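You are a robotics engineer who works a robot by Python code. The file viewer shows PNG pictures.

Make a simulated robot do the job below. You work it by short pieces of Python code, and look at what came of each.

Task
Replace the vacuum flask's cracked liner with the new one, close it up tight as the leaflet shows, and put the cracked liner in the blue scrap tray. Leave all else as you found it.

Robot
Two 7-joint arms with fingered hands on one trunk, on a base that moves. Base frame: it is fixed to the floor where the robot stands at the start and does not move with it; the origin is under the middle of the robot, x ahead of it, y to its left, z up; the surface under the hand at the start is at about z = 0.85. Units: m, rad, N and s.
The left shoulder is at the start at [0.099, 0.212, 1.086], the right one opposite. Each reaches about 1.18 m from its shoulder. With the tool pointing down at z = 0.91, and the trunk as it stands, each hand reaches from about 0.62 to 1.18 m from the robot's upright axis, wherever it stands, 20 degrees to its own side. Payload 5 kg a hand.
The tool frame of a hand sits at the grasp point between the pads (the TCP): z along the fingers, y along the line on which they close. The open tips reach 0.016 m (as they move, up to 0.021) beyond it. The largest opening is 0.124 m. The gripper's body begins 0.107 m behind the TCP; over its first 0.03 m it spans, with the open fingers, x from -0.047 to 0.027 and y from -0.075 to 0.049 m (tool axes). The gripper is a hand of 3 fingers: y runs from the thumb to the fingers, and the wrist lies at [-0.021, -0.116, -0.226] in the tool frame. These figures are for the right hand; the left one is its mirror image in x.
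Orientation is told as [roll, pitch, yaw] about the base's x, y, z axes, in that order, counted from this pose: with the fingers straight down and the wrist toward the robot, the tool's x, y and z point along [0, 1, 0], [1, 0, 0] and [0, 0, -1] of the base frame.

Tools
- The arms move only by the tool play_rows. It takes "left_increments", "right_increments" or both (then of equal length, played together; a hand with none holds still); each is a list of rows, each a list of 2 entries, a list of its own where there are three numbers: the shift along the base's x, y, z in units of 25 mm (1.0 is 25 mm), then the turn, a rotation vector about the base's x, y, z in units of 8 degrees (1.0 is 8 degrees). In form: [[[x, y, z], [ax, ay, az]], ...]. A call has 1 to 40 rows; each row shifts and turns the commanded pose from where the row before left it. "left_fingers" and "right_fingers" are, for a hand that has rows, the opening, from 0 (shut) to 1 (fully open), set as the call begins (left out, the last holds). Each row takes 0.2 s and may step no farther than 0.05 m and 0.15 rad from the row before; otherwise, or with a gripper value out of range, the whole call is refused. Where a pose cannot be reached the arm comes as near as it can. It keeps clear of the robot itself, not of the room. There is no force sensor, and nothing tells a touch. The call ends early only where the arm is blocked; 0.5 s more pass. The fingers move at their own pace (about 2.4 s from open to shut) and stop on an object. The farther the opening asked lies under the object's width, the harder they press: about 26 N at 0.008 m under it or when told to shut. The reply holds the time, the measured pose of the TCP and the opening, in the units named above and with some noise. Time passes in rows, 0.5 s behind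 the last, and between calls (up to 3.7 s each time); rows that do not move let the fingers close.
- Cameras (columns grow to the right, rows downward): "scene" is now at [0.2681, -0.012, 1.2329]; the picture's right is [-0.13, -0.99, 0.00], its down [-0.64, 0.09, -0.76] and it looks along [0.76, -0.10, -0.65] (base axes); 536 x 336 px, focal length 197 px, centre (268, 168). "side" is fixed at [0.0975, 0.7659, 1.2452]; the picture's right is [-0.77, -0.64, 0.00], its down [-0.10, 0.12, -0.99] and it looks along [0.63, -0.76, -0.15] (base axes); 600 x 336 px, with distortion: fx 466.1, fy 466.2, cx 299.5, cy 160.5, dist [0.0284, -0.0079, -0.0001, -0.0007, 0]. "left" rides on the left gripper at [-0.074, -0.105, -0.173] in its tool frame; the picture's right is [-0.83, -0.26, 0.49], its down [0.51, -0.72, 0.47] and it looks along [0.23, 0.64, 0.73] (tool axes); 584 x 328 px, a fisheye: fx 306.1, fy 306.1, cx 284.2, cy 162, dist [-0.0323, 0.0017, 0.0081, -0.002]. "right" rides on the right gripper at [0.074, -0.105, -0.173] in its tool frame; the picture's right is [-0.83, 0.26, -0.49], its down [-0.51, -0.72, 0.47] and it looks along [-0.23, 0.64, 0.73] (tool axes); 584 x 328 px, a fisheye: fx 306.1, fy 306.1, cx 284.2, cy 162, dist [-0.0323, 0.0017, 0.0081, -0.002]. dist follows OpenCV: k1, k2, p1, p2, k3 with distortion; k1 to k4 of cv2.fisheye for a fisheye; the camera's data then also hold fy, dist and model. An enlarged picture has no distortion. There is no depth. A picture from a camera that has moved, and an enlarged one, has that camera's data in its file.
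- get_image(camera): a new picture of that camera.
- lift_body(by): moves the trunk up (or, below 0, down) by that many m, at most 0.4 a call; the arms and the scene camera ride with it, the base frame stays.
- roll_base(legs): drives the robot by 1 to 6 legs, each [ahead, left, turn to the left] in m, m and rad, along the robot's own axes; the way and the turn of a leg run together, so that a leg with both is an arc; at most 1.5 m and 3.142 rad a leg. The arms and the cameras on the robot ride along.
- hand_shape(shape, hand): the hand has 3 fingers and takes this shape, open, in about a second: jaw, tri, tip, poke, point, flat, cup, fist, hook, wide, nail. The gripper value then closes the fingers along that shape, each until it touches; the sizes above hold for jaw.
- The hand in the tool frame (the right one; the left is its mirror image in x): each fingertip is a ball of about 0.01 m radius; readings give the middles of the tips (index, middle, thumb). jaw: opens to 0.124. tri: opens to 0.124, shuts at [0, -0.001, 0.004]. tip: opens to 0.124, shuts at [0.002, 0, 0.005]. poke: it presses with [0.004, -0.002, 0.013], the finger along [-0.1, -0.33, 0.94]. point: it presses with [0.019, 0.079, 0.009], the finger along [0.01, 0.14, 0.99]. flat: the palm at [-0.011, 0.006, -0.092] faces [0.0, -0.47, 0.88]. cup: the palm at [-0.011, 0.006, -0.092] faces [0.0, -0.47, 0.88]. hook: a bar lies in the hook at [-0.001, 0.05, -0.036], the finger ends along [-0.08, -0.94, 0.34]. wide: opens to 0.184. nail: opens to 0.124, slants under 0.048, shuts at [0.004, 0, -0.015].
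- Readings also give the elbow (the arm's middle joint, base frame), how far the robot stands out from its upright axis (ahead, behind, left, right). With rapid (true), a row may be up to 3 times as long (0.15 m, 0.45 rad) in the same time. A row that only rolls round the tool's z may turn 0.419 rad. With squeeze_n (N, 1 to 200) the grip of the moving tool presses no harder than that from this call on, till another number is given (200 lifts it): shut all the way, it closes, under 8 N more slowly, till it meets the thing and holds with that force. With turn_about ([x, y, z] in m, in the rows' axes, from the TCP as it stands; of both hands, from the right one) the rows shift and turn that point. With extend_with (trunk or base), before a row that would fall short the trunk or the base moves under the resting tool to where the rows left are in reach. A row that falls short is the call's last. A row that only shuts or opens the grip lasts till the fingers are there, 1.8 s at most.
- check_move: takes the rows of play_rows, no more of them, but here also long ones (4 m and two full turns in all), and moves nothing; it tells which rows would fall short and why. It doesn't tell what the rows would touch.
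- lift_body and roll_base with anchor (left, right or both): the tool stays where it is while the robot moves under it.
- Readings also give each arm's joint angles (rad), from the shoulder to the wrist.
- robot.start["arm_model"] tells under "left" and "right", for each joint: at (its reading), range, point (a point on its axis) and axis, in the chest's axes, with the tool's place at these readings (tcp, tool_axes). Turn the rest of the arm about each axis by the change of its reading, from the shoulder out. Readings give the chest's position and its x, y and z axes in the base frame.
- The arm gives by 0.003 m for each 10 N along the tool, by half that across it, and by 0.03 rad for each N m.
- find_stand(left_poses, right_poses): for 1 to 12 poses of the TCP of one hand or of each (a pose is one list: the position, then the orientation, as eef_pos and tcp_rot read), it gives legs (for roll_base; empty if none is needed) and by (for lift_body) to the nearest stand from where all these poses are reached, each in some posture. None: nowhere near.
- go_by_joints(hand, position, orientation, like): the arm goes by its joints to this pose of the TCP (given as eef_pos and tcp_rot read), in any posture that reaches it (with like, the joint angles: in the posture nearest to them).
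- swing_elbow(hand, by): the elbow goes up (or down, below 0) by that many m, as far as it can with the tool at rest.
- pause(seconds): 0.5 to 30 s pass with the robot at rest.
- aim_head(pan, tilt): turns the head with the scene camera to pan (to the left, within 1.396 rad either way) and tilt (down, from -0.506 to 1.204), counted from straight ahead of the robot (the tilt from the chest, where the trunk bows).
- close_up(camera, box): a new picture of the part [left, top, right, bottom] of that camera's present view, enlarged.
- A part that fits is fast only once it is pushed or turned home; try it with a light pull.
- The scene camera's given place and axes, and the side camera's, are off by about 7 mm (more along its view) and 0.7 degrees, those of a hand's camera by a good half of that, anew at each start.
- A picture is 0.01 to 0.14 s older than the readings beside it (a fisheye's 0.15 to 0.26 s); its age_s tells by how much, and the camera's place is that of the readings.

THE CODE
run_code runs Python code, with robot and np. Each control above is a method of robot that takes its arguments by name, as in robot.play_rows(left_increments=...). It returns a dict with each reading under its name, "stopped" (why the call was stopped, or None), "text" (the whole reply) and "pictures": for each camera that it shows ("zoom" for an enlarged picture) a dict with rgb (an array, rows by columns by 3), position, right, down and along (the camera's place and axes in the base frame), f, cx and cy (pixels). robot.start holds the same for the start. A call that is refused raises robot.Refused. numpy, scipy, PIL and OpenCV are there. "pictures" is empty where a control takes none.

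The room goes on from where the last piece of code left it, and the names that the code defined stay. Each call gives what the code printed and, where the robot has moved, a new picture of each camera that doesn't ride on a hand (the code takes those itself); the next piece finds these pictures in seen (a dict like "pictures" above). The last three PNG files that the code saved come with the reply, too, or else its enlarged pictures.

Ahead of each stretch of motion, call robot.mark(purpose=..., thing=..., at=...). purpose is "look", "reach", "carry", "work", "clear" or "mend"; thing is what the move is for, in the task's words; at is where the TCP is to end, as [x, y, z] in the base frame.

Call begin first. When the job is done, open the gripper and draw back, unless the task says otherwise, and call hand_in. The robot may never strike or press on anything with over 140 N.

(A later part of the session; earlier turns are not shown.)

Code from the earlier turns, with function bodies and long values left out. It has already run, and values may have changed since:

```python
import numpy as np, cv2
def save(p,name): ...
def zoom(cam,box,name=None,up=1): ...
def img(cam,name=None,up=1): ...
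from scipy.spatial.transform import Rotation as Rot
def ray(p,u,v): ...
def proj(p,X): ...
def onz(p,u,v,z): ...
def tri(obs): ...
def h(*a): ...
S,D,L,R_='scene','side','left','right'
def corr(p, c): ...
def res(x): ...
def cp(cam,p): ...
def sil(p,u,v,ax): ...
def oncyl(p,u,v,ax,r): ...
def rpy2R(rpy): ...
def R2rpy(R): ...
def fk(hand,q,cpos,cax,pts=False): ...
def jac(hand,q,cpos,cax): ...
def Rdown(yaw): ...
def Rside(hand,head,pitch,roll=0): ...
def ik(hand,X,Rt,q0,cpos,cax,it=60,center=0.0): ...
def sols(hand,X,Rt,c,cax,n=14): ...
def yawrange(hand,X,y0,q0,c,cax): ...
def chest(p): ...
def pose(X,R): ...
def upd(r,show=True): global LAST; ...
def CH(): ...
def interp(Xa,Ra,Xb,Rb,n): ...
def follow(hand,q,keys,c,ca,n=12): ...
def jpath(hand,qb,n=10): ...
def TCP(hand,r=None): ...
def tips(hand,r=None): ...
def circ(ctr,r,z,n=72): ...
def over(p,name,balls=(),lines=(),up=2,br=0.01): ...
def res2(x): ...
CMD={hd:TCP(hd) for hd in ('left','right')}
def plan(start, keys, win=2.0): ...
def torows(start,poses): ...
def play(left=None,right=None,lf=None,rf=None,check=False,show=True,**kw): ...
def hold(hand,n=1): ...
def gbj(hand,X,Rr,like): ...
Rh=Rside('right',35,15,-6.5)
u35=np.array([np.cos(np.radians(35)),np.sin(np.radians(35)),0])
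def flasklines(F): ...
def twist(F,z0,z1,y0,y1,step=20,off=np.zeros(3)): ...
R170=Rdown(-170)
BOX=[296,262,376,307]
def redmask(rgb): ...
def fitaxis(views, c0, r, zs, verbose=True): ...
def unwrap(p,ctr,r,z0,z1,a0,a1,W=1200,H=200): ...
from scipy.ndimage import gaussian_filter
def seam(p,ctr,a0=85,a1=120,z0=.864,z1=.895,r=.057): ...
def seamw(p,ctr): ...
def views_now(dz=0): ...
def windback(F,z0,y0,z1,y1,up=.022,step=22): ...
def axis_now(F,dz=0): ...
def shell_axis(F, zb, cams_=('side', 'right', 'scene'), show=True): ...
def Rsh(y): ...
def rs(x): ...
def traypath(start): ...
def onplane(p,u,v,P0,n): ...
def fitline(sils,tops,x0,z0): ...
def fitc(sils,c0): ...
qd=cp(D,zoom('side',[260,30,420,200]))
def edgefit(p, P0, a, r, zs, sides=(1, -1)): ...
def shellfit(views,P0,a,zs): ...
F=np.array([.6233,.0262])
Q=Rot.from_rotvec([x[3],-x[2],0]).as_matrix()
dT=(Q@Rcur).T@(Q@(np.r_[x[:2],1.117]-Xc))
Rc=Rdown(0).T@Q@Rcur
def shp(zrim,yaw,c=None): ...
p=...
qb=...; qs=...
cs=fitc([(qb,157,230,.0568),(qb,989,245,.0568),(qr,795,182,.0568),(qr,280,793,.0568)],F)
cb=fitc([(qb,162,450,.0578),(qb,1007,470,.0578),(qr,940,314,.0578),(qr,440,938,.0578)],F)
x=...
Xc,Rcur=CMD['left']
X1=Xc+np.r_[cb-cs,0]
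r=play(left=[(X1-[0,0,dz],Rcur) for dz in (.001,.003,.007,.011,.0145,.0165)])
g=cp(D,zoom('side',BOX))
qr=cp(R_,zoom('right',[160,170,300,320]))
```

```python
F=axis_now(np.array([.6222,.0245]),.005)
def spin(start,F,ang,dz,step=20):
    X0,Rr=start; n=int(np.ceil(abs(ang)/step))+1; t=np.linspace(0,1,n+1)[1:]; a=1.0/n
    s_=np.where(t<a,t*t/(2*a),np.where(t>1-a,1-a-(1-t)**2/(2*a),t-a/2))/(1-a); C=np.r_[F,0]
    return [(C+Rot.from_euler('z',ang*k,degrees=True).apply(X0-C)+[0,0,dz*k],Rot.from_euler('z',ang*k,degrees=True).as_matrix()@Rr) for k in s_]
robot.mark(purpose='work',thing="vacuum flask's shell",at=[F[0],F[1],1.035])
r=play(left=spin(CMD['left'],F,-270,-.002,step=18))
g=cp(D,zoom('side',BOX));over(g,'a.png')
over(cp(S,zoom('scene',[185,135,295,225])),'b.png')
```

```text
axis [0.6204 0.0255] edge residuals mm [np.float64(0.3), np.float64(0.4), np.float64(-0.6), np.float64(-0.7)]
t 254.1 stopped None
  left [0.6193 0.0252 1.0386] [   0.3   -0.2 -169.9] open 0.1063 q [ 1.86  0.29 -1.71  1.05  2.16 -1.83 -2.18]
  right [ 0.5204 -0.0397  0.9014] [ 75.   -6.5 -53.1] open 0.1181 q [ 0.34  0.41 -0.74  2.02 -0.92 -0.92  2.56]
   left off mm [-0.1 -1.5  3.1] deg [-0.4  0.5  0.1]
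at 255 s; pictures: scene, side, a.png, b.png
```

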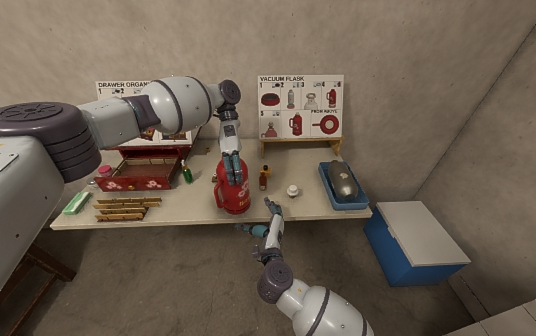

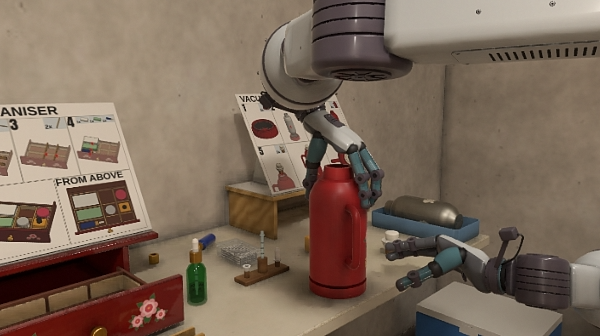

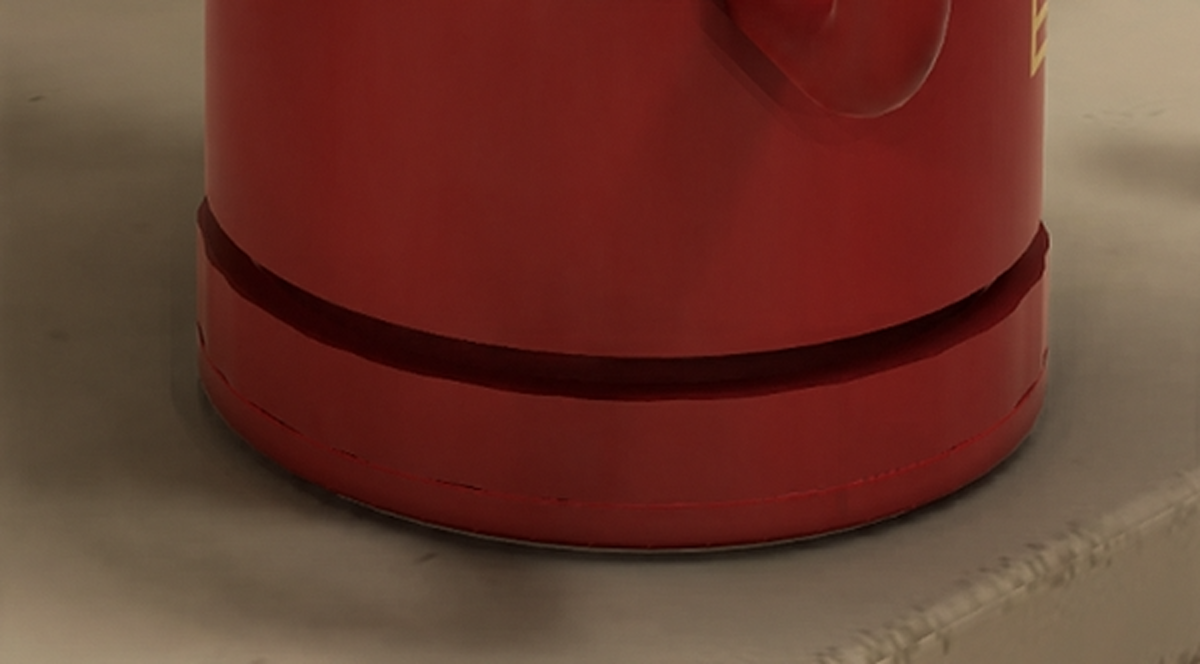

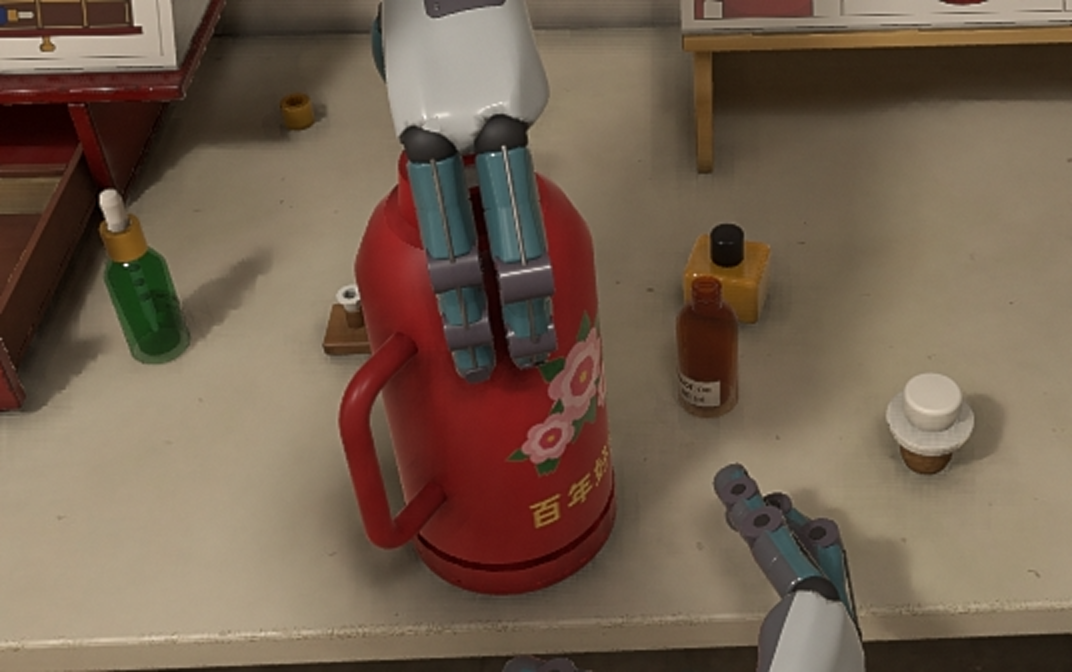

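```python
def stroke(gap,y0=110,y1=-170,press=.0018):
    global F
    Xc,Rcur=CMD['left']
    play(left=[(Xc+[0,0,.002],Rcur)],show=False) if False else None
    play(left=hold('left',1),lf=1.0,show=False)
    F2=axis_now(F,gap/2)
    if np.linalg.norm(F2-F)>.007: print('moved far',F2); return
    F=F2; zg=1.033+gap
    r=play(left=windback(F,zg,-170,zg,y0),show=False)
    r=play(left=[(np.r_[F,zg],Rdown(y0))]*3,lf=0.0,show=False); print(r['left_opening'],r['left_fingertips'])
    return play(left=twist(F,zg-press*.6,zg-press-abs(y1-y0)/360*.0035,y0,y1,step=20))
r=stroke(.006)
g=cp(D,zoom('side',BOX));over(g,'a.png')
over(cp(S,zoom('scene',[185,135,295,225])),'b.png')
```

```text
axis [0.6175 0.0255] edge residuals mm [np.float64(0.2), np.float64(0.4), np.float64(-0.4), np.float64(-0.4)]
0.1062 [[-0.0124, 0.0618, 0.0044], [0.0117, 0.0635, 0.005], [0.0, -0.0629, 0.0045]]
t 268.6 stopped None
  left [0.6168 0.0243 1.0372] [   0.5    0.1 -170.1] open 0.106 q [ 1.86  0.3  -1.72  1.06  2.16 -1.81 -2.18]
  right [ 0.5214 -0.0387  0.9009] [ 75.   -6.5 -53.1] open 0.1181 q [ 0.34  0.41 -0.74  2.01 -0.93 -0.92  2.56]
   left off mm [-0.7 -1.2  2.7] deg [-0.4 -0.2 -0.1]
at 269 s; pictures: scene, side, a.png, b.png
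```

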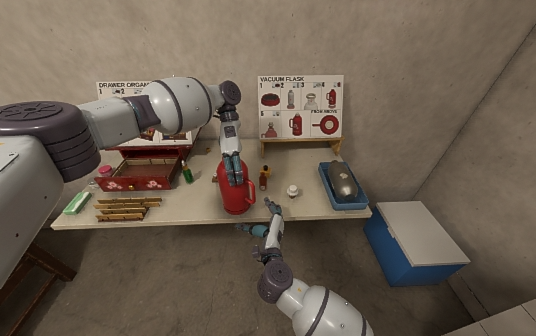

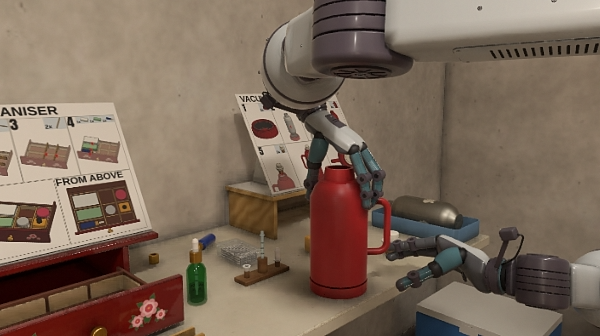

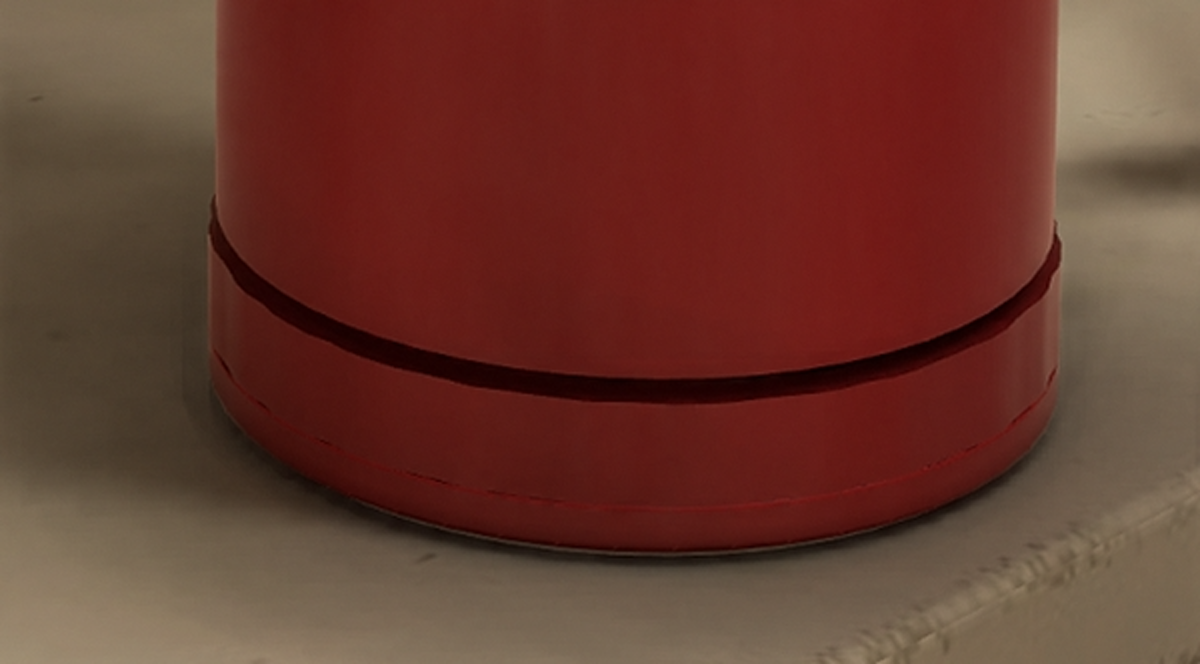

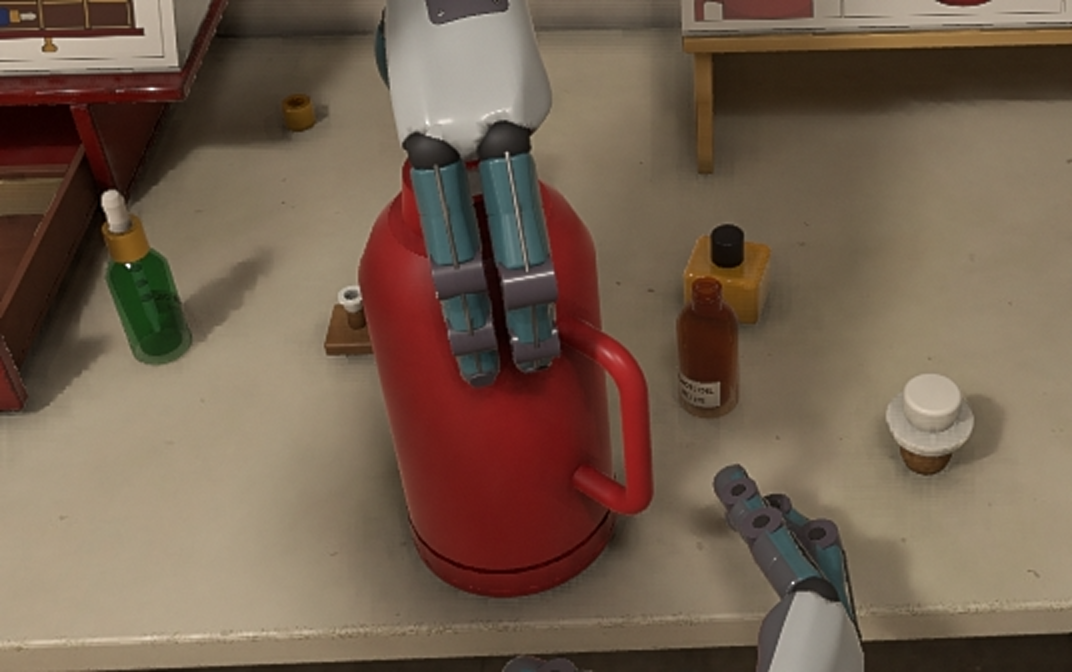

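```python
r=stroke(.0032)
g=cp(D,zoom('side',BOX));over(g,'a.png');print(seamw(g,F))
over(cp(S,zoom('scene',[185,135,295,225])),'b.png')
```

```text
axis [0.6158 0.0255] edge residuals mm [np.float64(0.2), np.float64(0.4), np.float64(-0.7), np.float64(-0.8)]
0.1048 [[-0.0109, 0.0637, 0.0051], [0.013, 0.064, 0.0041], [-0.0002, -0.0613, 0.0039]]
t 286.2 stopped None
  left [0.6169 0.0247 1.0347] [   0.5   -0.2 -170. ] open 0.1025 q [ 1.86  0.3  -1.73  1.06  2.17 -1.81 -2.18]
  right [ 0.5219 -0.0389  0.9008] [ 75.   -6.5 -53.1] open 0.1181 q [ 0.34  0.41 -0.74  2.02 -0.93 -0.92  2.56]
   left off mm [ 1.1 -0.8  3. ] deg [-0.5  0.1  0. ]
0.936399166960984
at 287 s; pictures: scene, side, a.png, b.png
```

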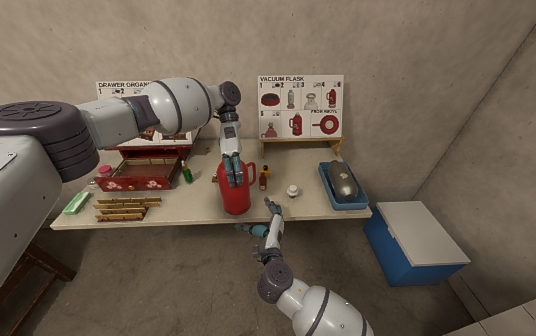

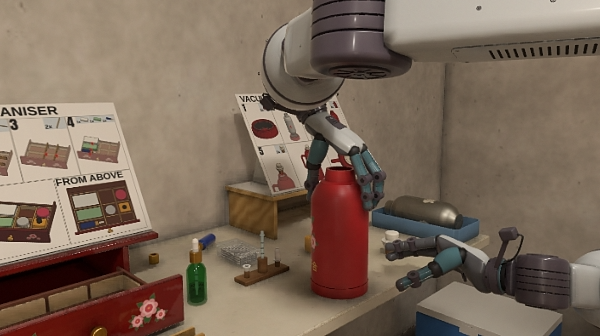

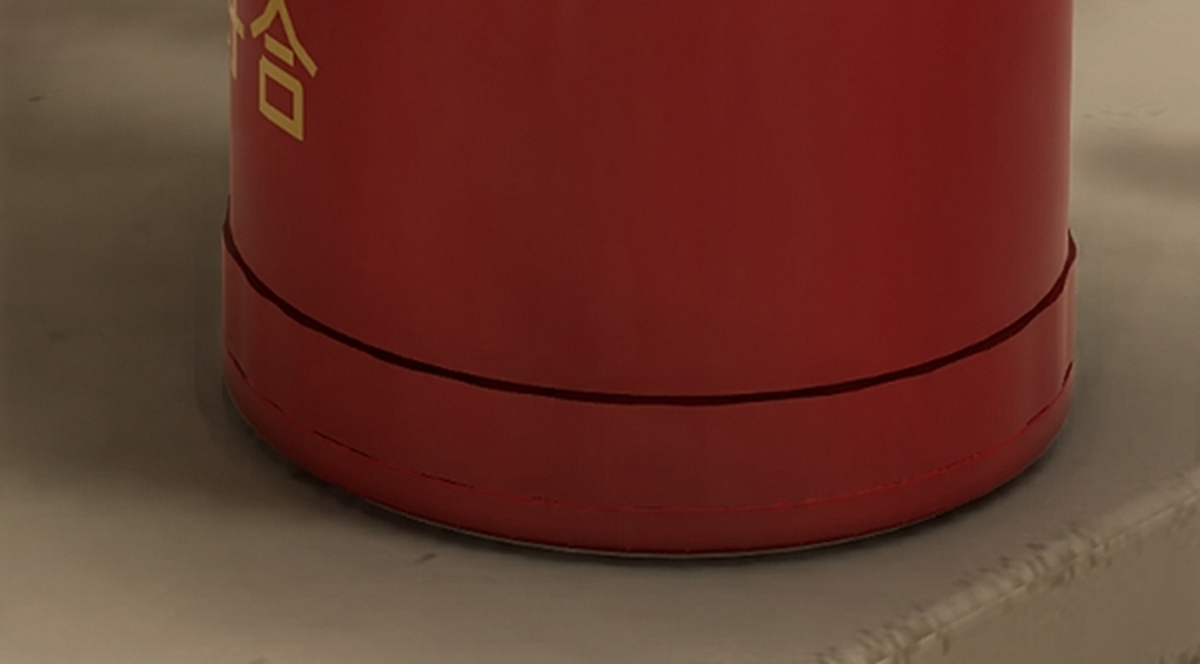

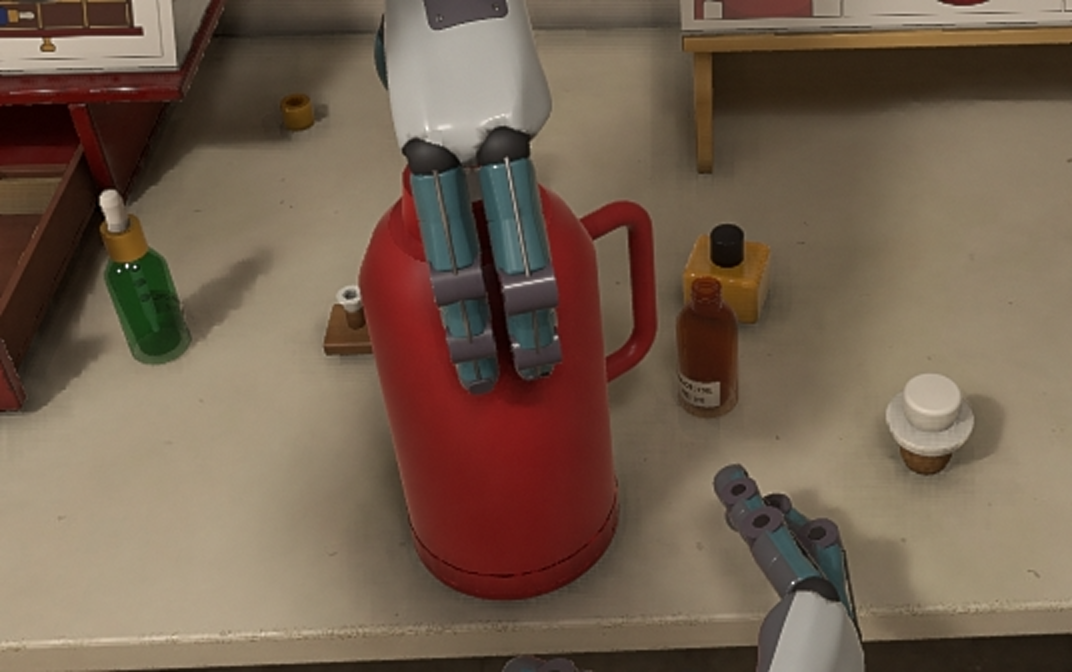

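```python
Ft=np.array([.621,.027])
robot.mark(purpose='carry',thing='vacuum flask',at=[Ft[0],Ft[1],1.033])
p=[(np.r_[F,1.037],R170),(np.r_[F*.5+Ft*.5,1.042],R170),(np.r_[Ft,1.0445],Rdown(-166))]+twist(Ft,1.0445,1.0445,-166,40,step=16)+[(np.r_[Ft,z],Rdown(40)) for z in (1.041,1.037,1.034,1.0325)]
r=play(left=p)
F=axis_now(Ft)
g=cp(D,zoom('side',BOX));over(g,'a.png',lines=[circ(F,.058,.872)]);print(seamw(g,F))
over(cp(S,zoom('scene',[185,135,295,225])),'b.png',lines=[circ(F,.058,.872)])
over(cp(R_,img('right')),'c.png',lines=[circ(F,.058,.872),circ(F,.057,.851)])
```

```text
t 291.4 stopped None
  left [0.622  0.0268 1.0372] [ 0.1  0.  40.1] open 0.1023 q [ 2.08  0.42 -1.98  1.77  1.12 -1.53  2.11]
  right [ 0.5219 -0.0391  0.9006] [ 74.9  -6.5 -53.1] open 0.1181 q [ 0.34  0.41 -0.74  2.01 -0.93 -0.92  2.56]
   left off mm [ 1.  -0.2  4.7] deg [0.1 0.1 0.1]
axis [0.6256 0.0211] edge residuals mm [np.float64(0.1), np.float64(0.6), np.float64(-0.6), np.float64(-0.8)]
0.9092338291037549
at 292 s; pictures: scene, side, a.png, b.png, c.png
```

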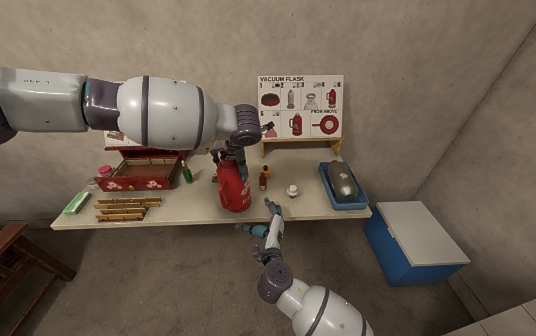

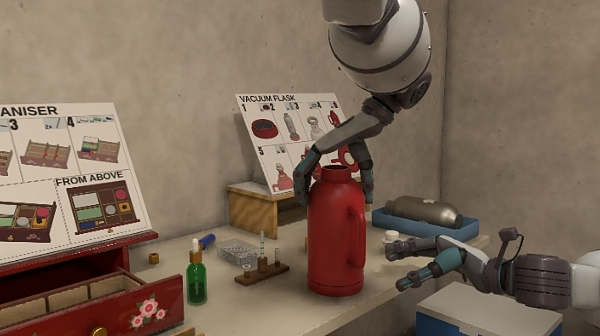

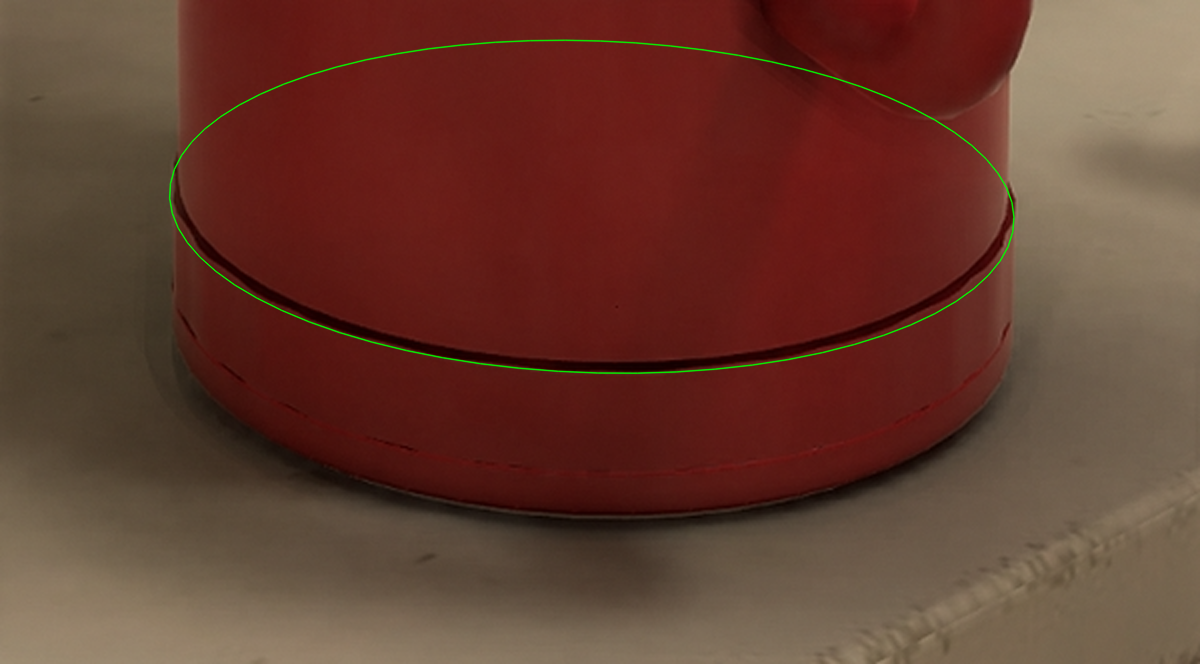

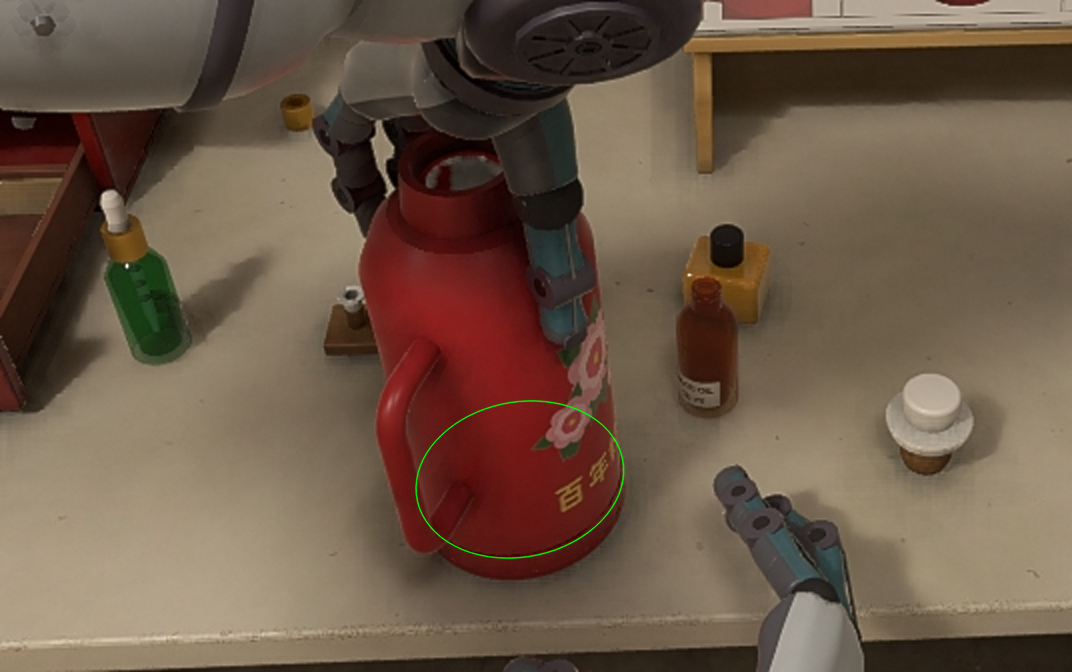

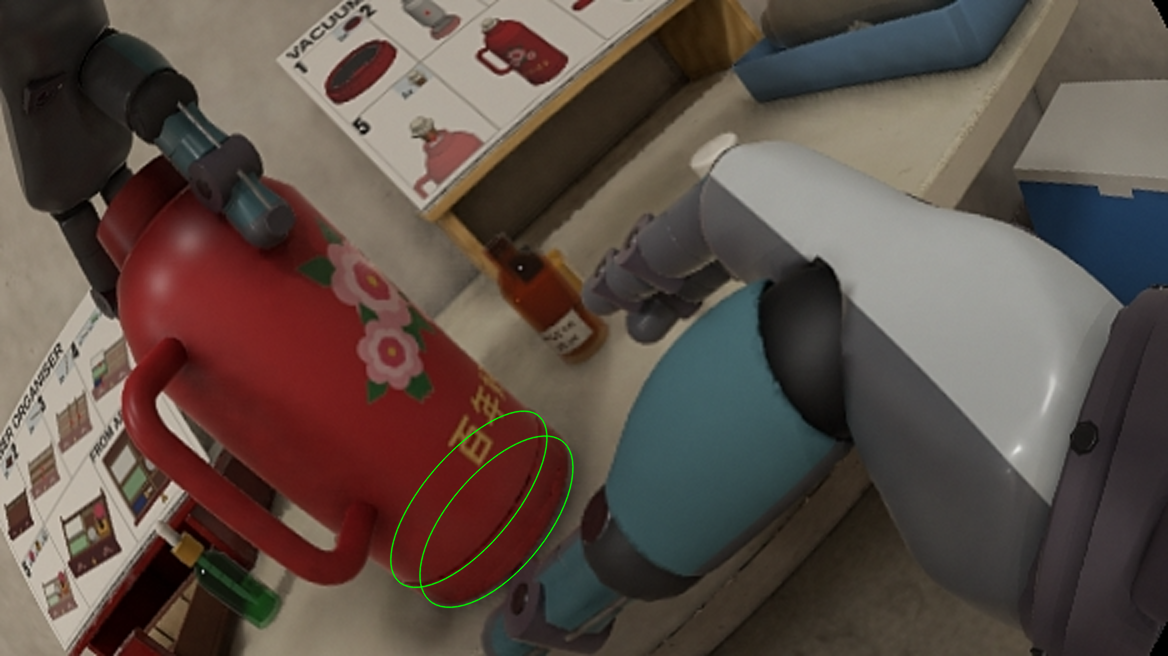

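```python
R40=Rdown(40); Fb=np.array([.6262,.0198])
robot.mark(purpose='mend',thing='vacuum flask',at=[Fb[0],Fb[1],1.0315])
r=play(left=[(np.r_[Ft+(Fb-Ft)*k,1.0325-.001*k],R40) for k in (.3,.7,1.0)])
print(r['left_fingertips'])
qd=cp(D,zoom('side',[260,150,420,305]));qr=cp(R_,img('right'));qs=cp(S,zoom('scene',[185,135,295,225]))
P0,a=shellfit([qd,qr,qs],np.r_[Fb,.872],[0,0],np.linspace(.88,1.02,30))
over(qd,'a.png',lines=[circ(P0,.058,.872),circ(P0,.057,1.036),circ(P0,.028,1.095)])
over(qr,'b.png',lines=[circ(P0,.058,.872),circ(P0,.057,.851),circ(P0,.057,1.036),circ(P0,.028,1.095)])
```

```text
t 293.5 stopped None
  left [0.6258 0.0206 1.035 ] [ 0.1 -0.4 40.3] open 0.1033 q [ 2.07  0.4  -1.97  1.74  1.12 -1.54  2.11]
  right [ 0.5215 -0.0384  0.9007] [ 74.9  -6.5 -53.1] open 0.1181 q [ 0.34  0.41 -0.74  2.01 -0.93 -0.92  2.56]
   left off mm [-0.4  0.8  3.5] deg [ 0.3 -0.2  0.3]
[[-0.0126, 0.0633, 0.0047], [0.013, 0.064, 0.0041], [0.0016, -0.061, 0.0031]]
rim centre [0.6232 0.022  0.872 ] tilt deg [ 1.0975 -0.995 ] n [45, 13, 14] dr [ 0.7972 -0.7432  0.4811] med res 0.19
at 294 s; pictures: scene, side, a.png, b.png
```

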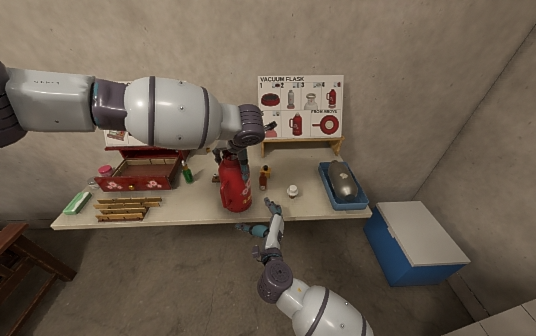

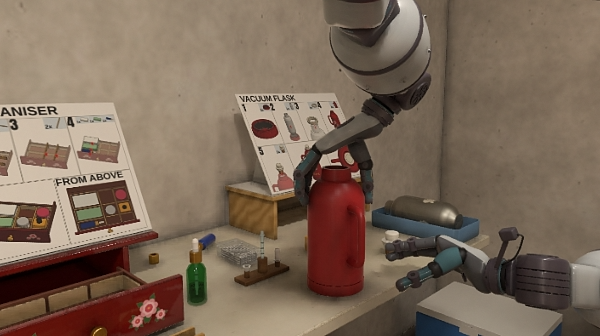

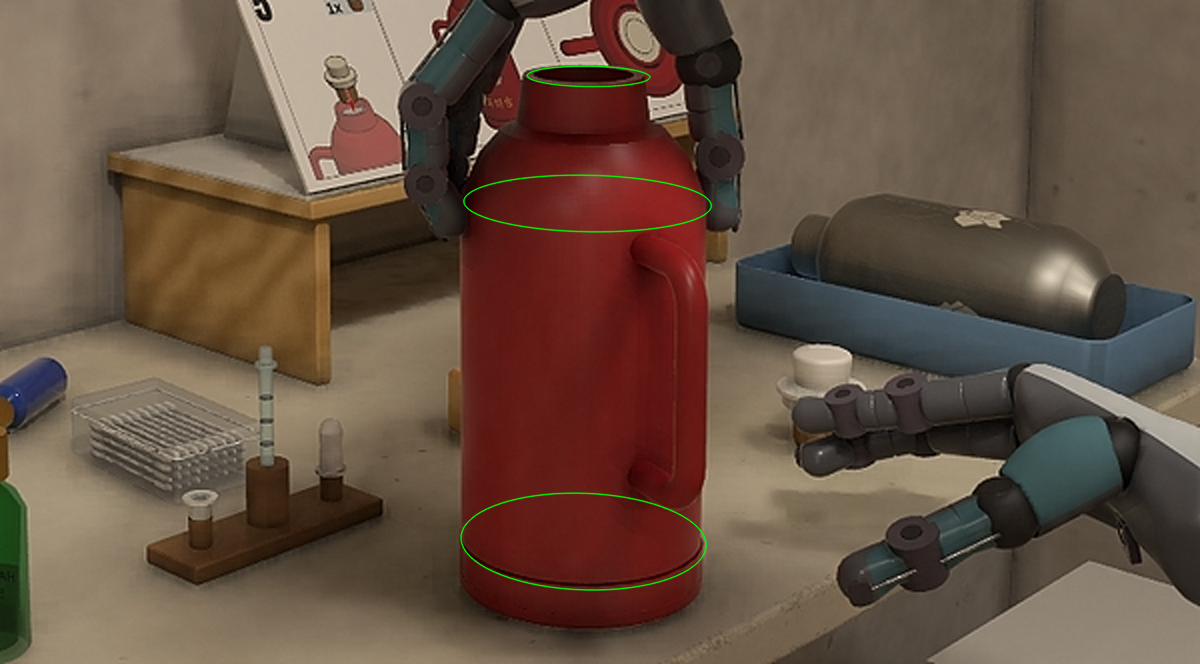

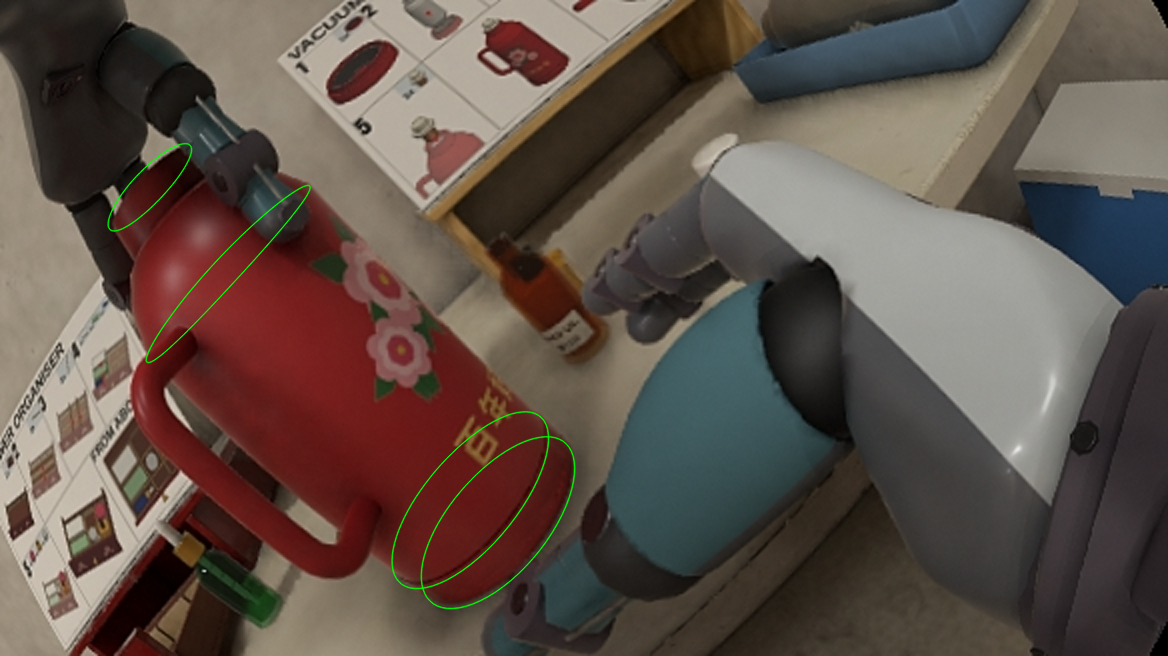

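```python
F=np.array([.625,.021])
XH=np.r_[F,0.871]-0.007*u35+np.array([0,.0005,0])
robot.mark(purpose='reach',thing="vacuum flask's base",at=XH.tolist())
r=play(right=plan(CMD['right'],[(XH-.095*u35+[0,0,.003],Rh,.02),(XH-.03*u35,Rh,.02),(XH,Rh,.01)],win=1.5))
print(r['right_fingertips'],np.linalg.norm(tips('right')[:,:2]-F,axis=1),tips('right')[:,2])
r=play(right=hold('right',2),rf=0.0,squeeze_n=200);print(r['right_fingertips'])
g0=cp(D,zoom('side',BOX));over(g0,'a.png');print(seamw(g0,F))
over(cp(S,zoom('scene',[185,135,295,225])),'b.png')
```

```text
t 296.1 stopped None
  left [0.6269 0.02   1.0351] [ 0.2 -0.5 40.4] open 0.1023 q [ 2.07  0.4  -1.97  1.74  1.12 -1.54  2.11]
  right [0.6187 0.0158 0.8707] [ 75.1  -6.5 -53.6] open 0.1186 q [ 0.5   0.25 -0.75  1.72 -0.96 -0.85  2.6 ]
   right off mm [-0.6 -1.7 -0.3] deg [-0.  -0.3 -0.2]
[[0.0082, 0.0719, 0.0033], [-0.0155, 0.0711, 0.0053], [-0.0001, -0.0718, 0.0018]] [0.0711 0.0733 0.0711] [0.8858 0.8625 0.862 ]
t 297.3 stopped None
  left [0.6272 0.0199 1.0351] [ 0.2 -0.4 40.3] open 0.1024 q [ 2.07  0.4  -1.97  1.74  1.12 -1.53  2.1 ]
  right [0.6183 0.0163 0.8708] [ 75.1  -6.3 -53.4] open 0.1081 q [ 0.5   0.25 -0.75  1.72 -0.95 -0.85  2.6 ]
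   right off mm [-1.  -1.2 -0.2] deg [ 0.1 -0.1 -0.1]
[[0.0084, 0.0693, 0.0049], [-0.0158, 0.0637, 0.0043], [-0.0003, -0.0606, 0.0045]]
0.8964176428677096
at 297 s; pictures: scene, side, a.png, b.png
```

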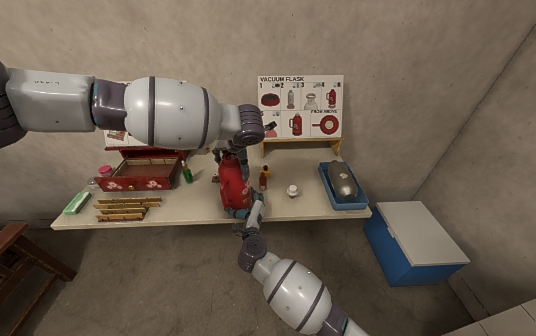

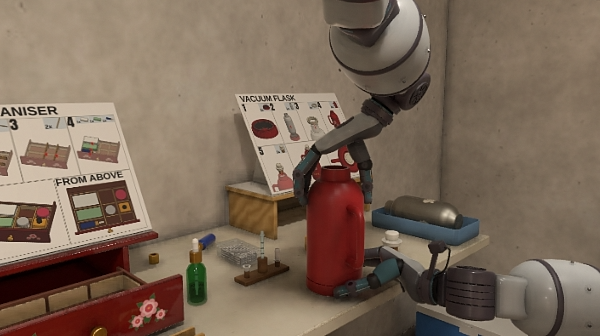

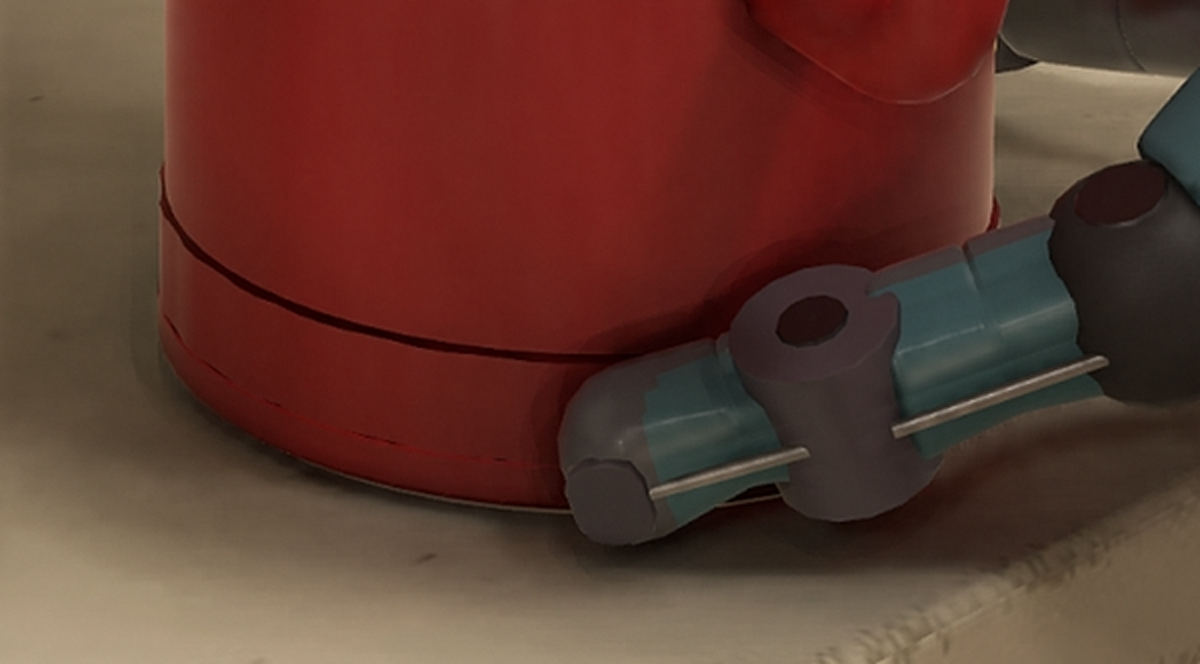

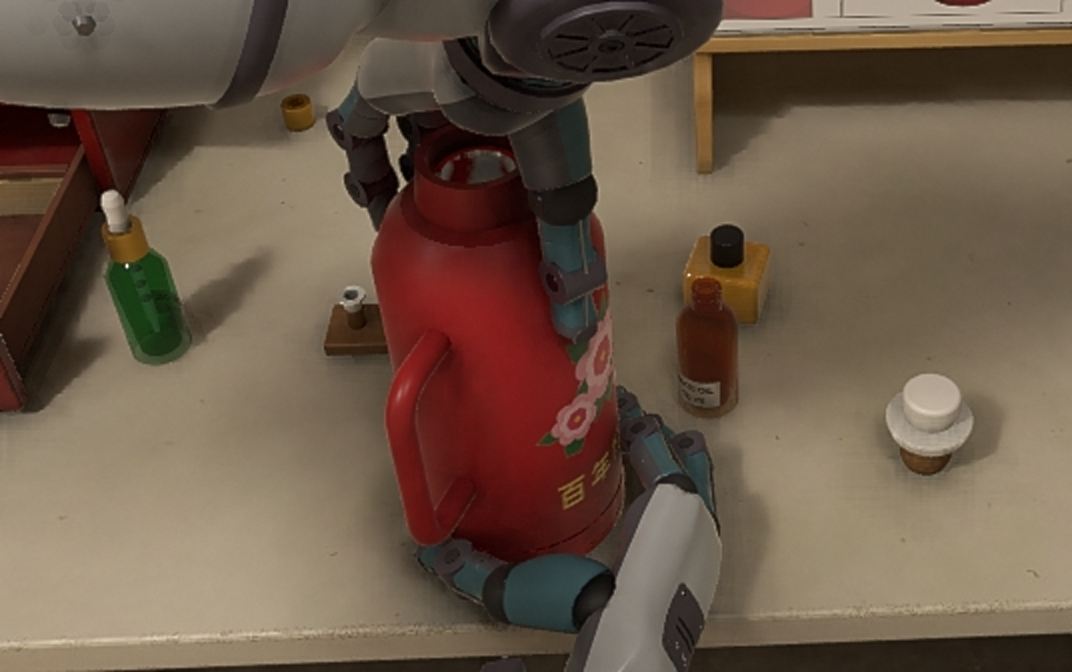

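```python
F=np.array([.6263,.0204])
def flower(F):
    p=cp(R_,img('right')); U=unwrap(p,F,.057,.972,.990,140,275,W=1350,H=90)
    y=(U[...,1]-U[...,2])/(U[...,0]+10)*(U[...,0]>U[...,1]); y=gaussian_filter(y,(5,12)); i,j=np.unravel_index(y.argmax(),y.shape)
    return round(140+j/10,1),round(.990-i*.0002,4),round(y.max(),2)
print('flower',flower(F))
robot.mark(purpose='work',thing="vacuum flask's shell",at=[F[0],F[1],1.03])
r=play(left=twist(F,1.0315,1.0308,40,-25,step=10))
print(r['left_fingertips'],r['right_fingertips'])
g1=cp(D,zoom('side',BOX));over(g1,'a.png');print(seamw(g1,F),'flower',flower(F))
over(cp(S,zoom('scene',[185,135,295,225])),'b.png')
```

```text
flower (np.float64(251.9), np.float64(0.9722), np.float64(0.12))
t 299.4 stopped None
  left [0.6317 0.0201 1.0412] [  0.9  -2.8 -23.8] open 0.1051 q [ 2.11  0.63 -2.03  1.85  1.01 -0.79  1.11]
  right [0.616  0.0156 0.8692] [ 75.2  -6.  -54.3] open 0.0833 q [ 0.49  0.24 -0.75  1.72 -0.96 -0.86  2.61]
   left off mm [ 5.4 -0.3 10.4] deg [-0.4 -2.9  1.2]
[[-0.0122, 0.0659, 0.0036], [0.0134, 0.0667, 0.004], [0.0041, -0.0593, 0.0037]] [[0.0077, 0.0573, 0.0062], [-0.0163, 0.0505, 0.0052], [0.0014, -0.0434, 0.0048]]
0.06658299575258068 flower (np.float64(169.9), np.float64(0.98), np.float64(0.42))
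at 300 s; pictures: scene, side, a.png, b.png
```

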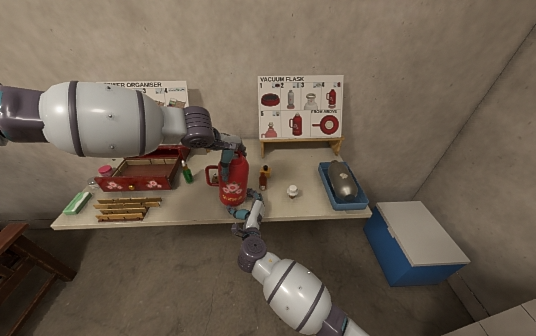

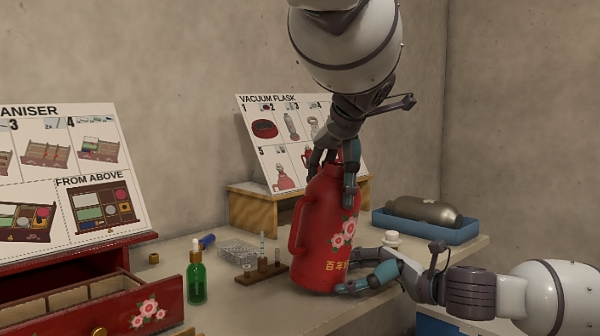

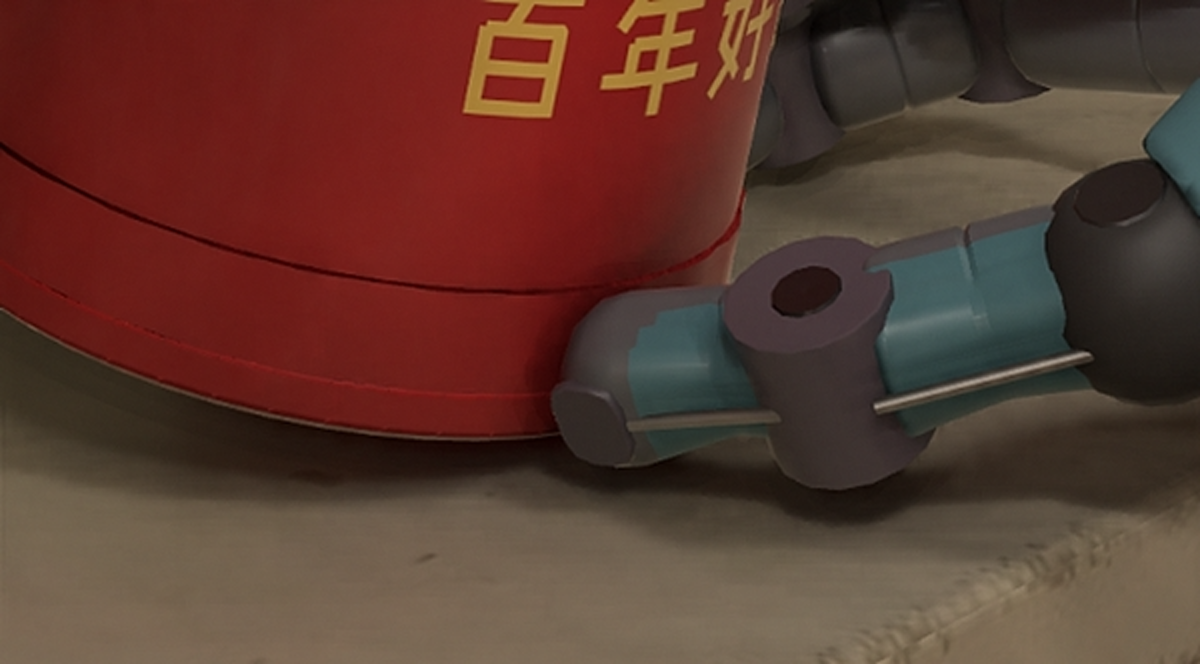

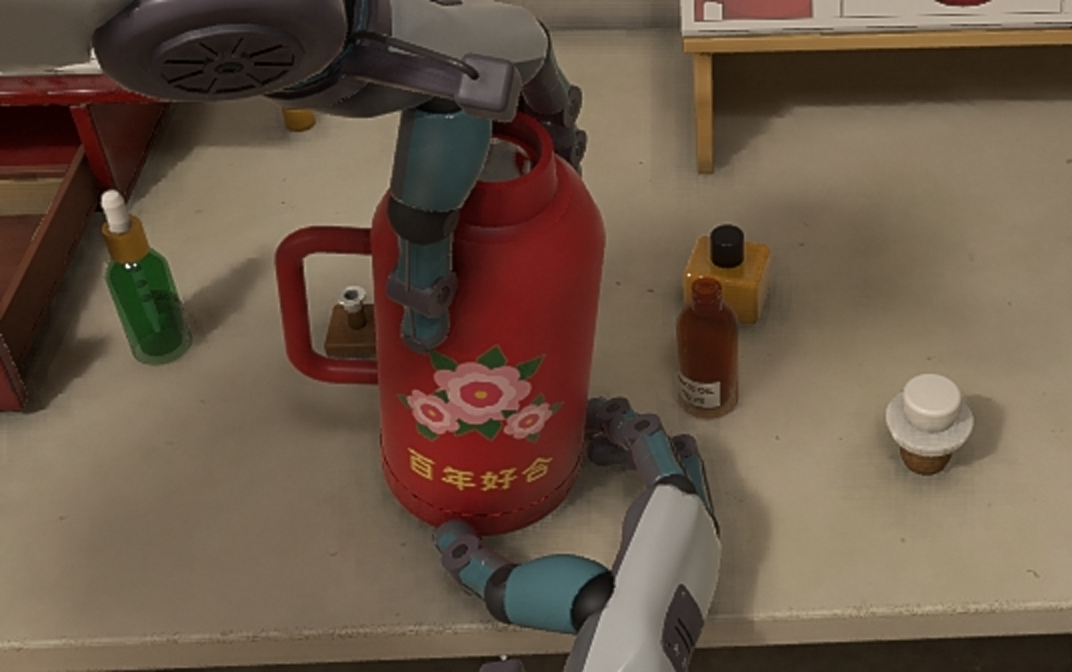

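```python
robot.mark(purpose='mend',thing='vacuum flask',at=[.622,.024,1.034])
r=play(right=hold('right',1),rf=1.0,show=False)
r=play(right=plan(CMD['right'],[(XH-.05*u35+[0,0,.003],Rh,.018)],win=1.5))
print(r['left_fingertips'])
qd=cp(D,zoom('side',[250,150,410,305]));qr=cp(R_,img('right'));qs=cp(S,zoom('scene',[185,135,295,225]))
over(qd,'a.png');over(qs,'b.png');over(qr,'c.png')
```

```text
t 303.6 stopped None
  left [0.6273 0.0196 1.034 ] [ -0.2   0.1 -24.9] open 0.1054 q [ 2.12  0.62 -2.04  1.83  1.1  -0.78  1.04]
  right [ 0.5787 -0.0105  0.8749] [ 74.8  -6.5 -53.2] open 0.1228 q [ 0.43  0.32 -0.75  1.84 -0.95 -0.87  2.6 ]
   right off mm [0.4 0.7 0.9] deg [-0.3 -0.1  0.1]
[[-0.0107, 0.0637, 0.0051], [0.013, 0.0632, 0.005], [-0.0003, -0.0618, 0.0034]]
at 304 s; pictures: scene, side, a.png, b.png, c.png
```

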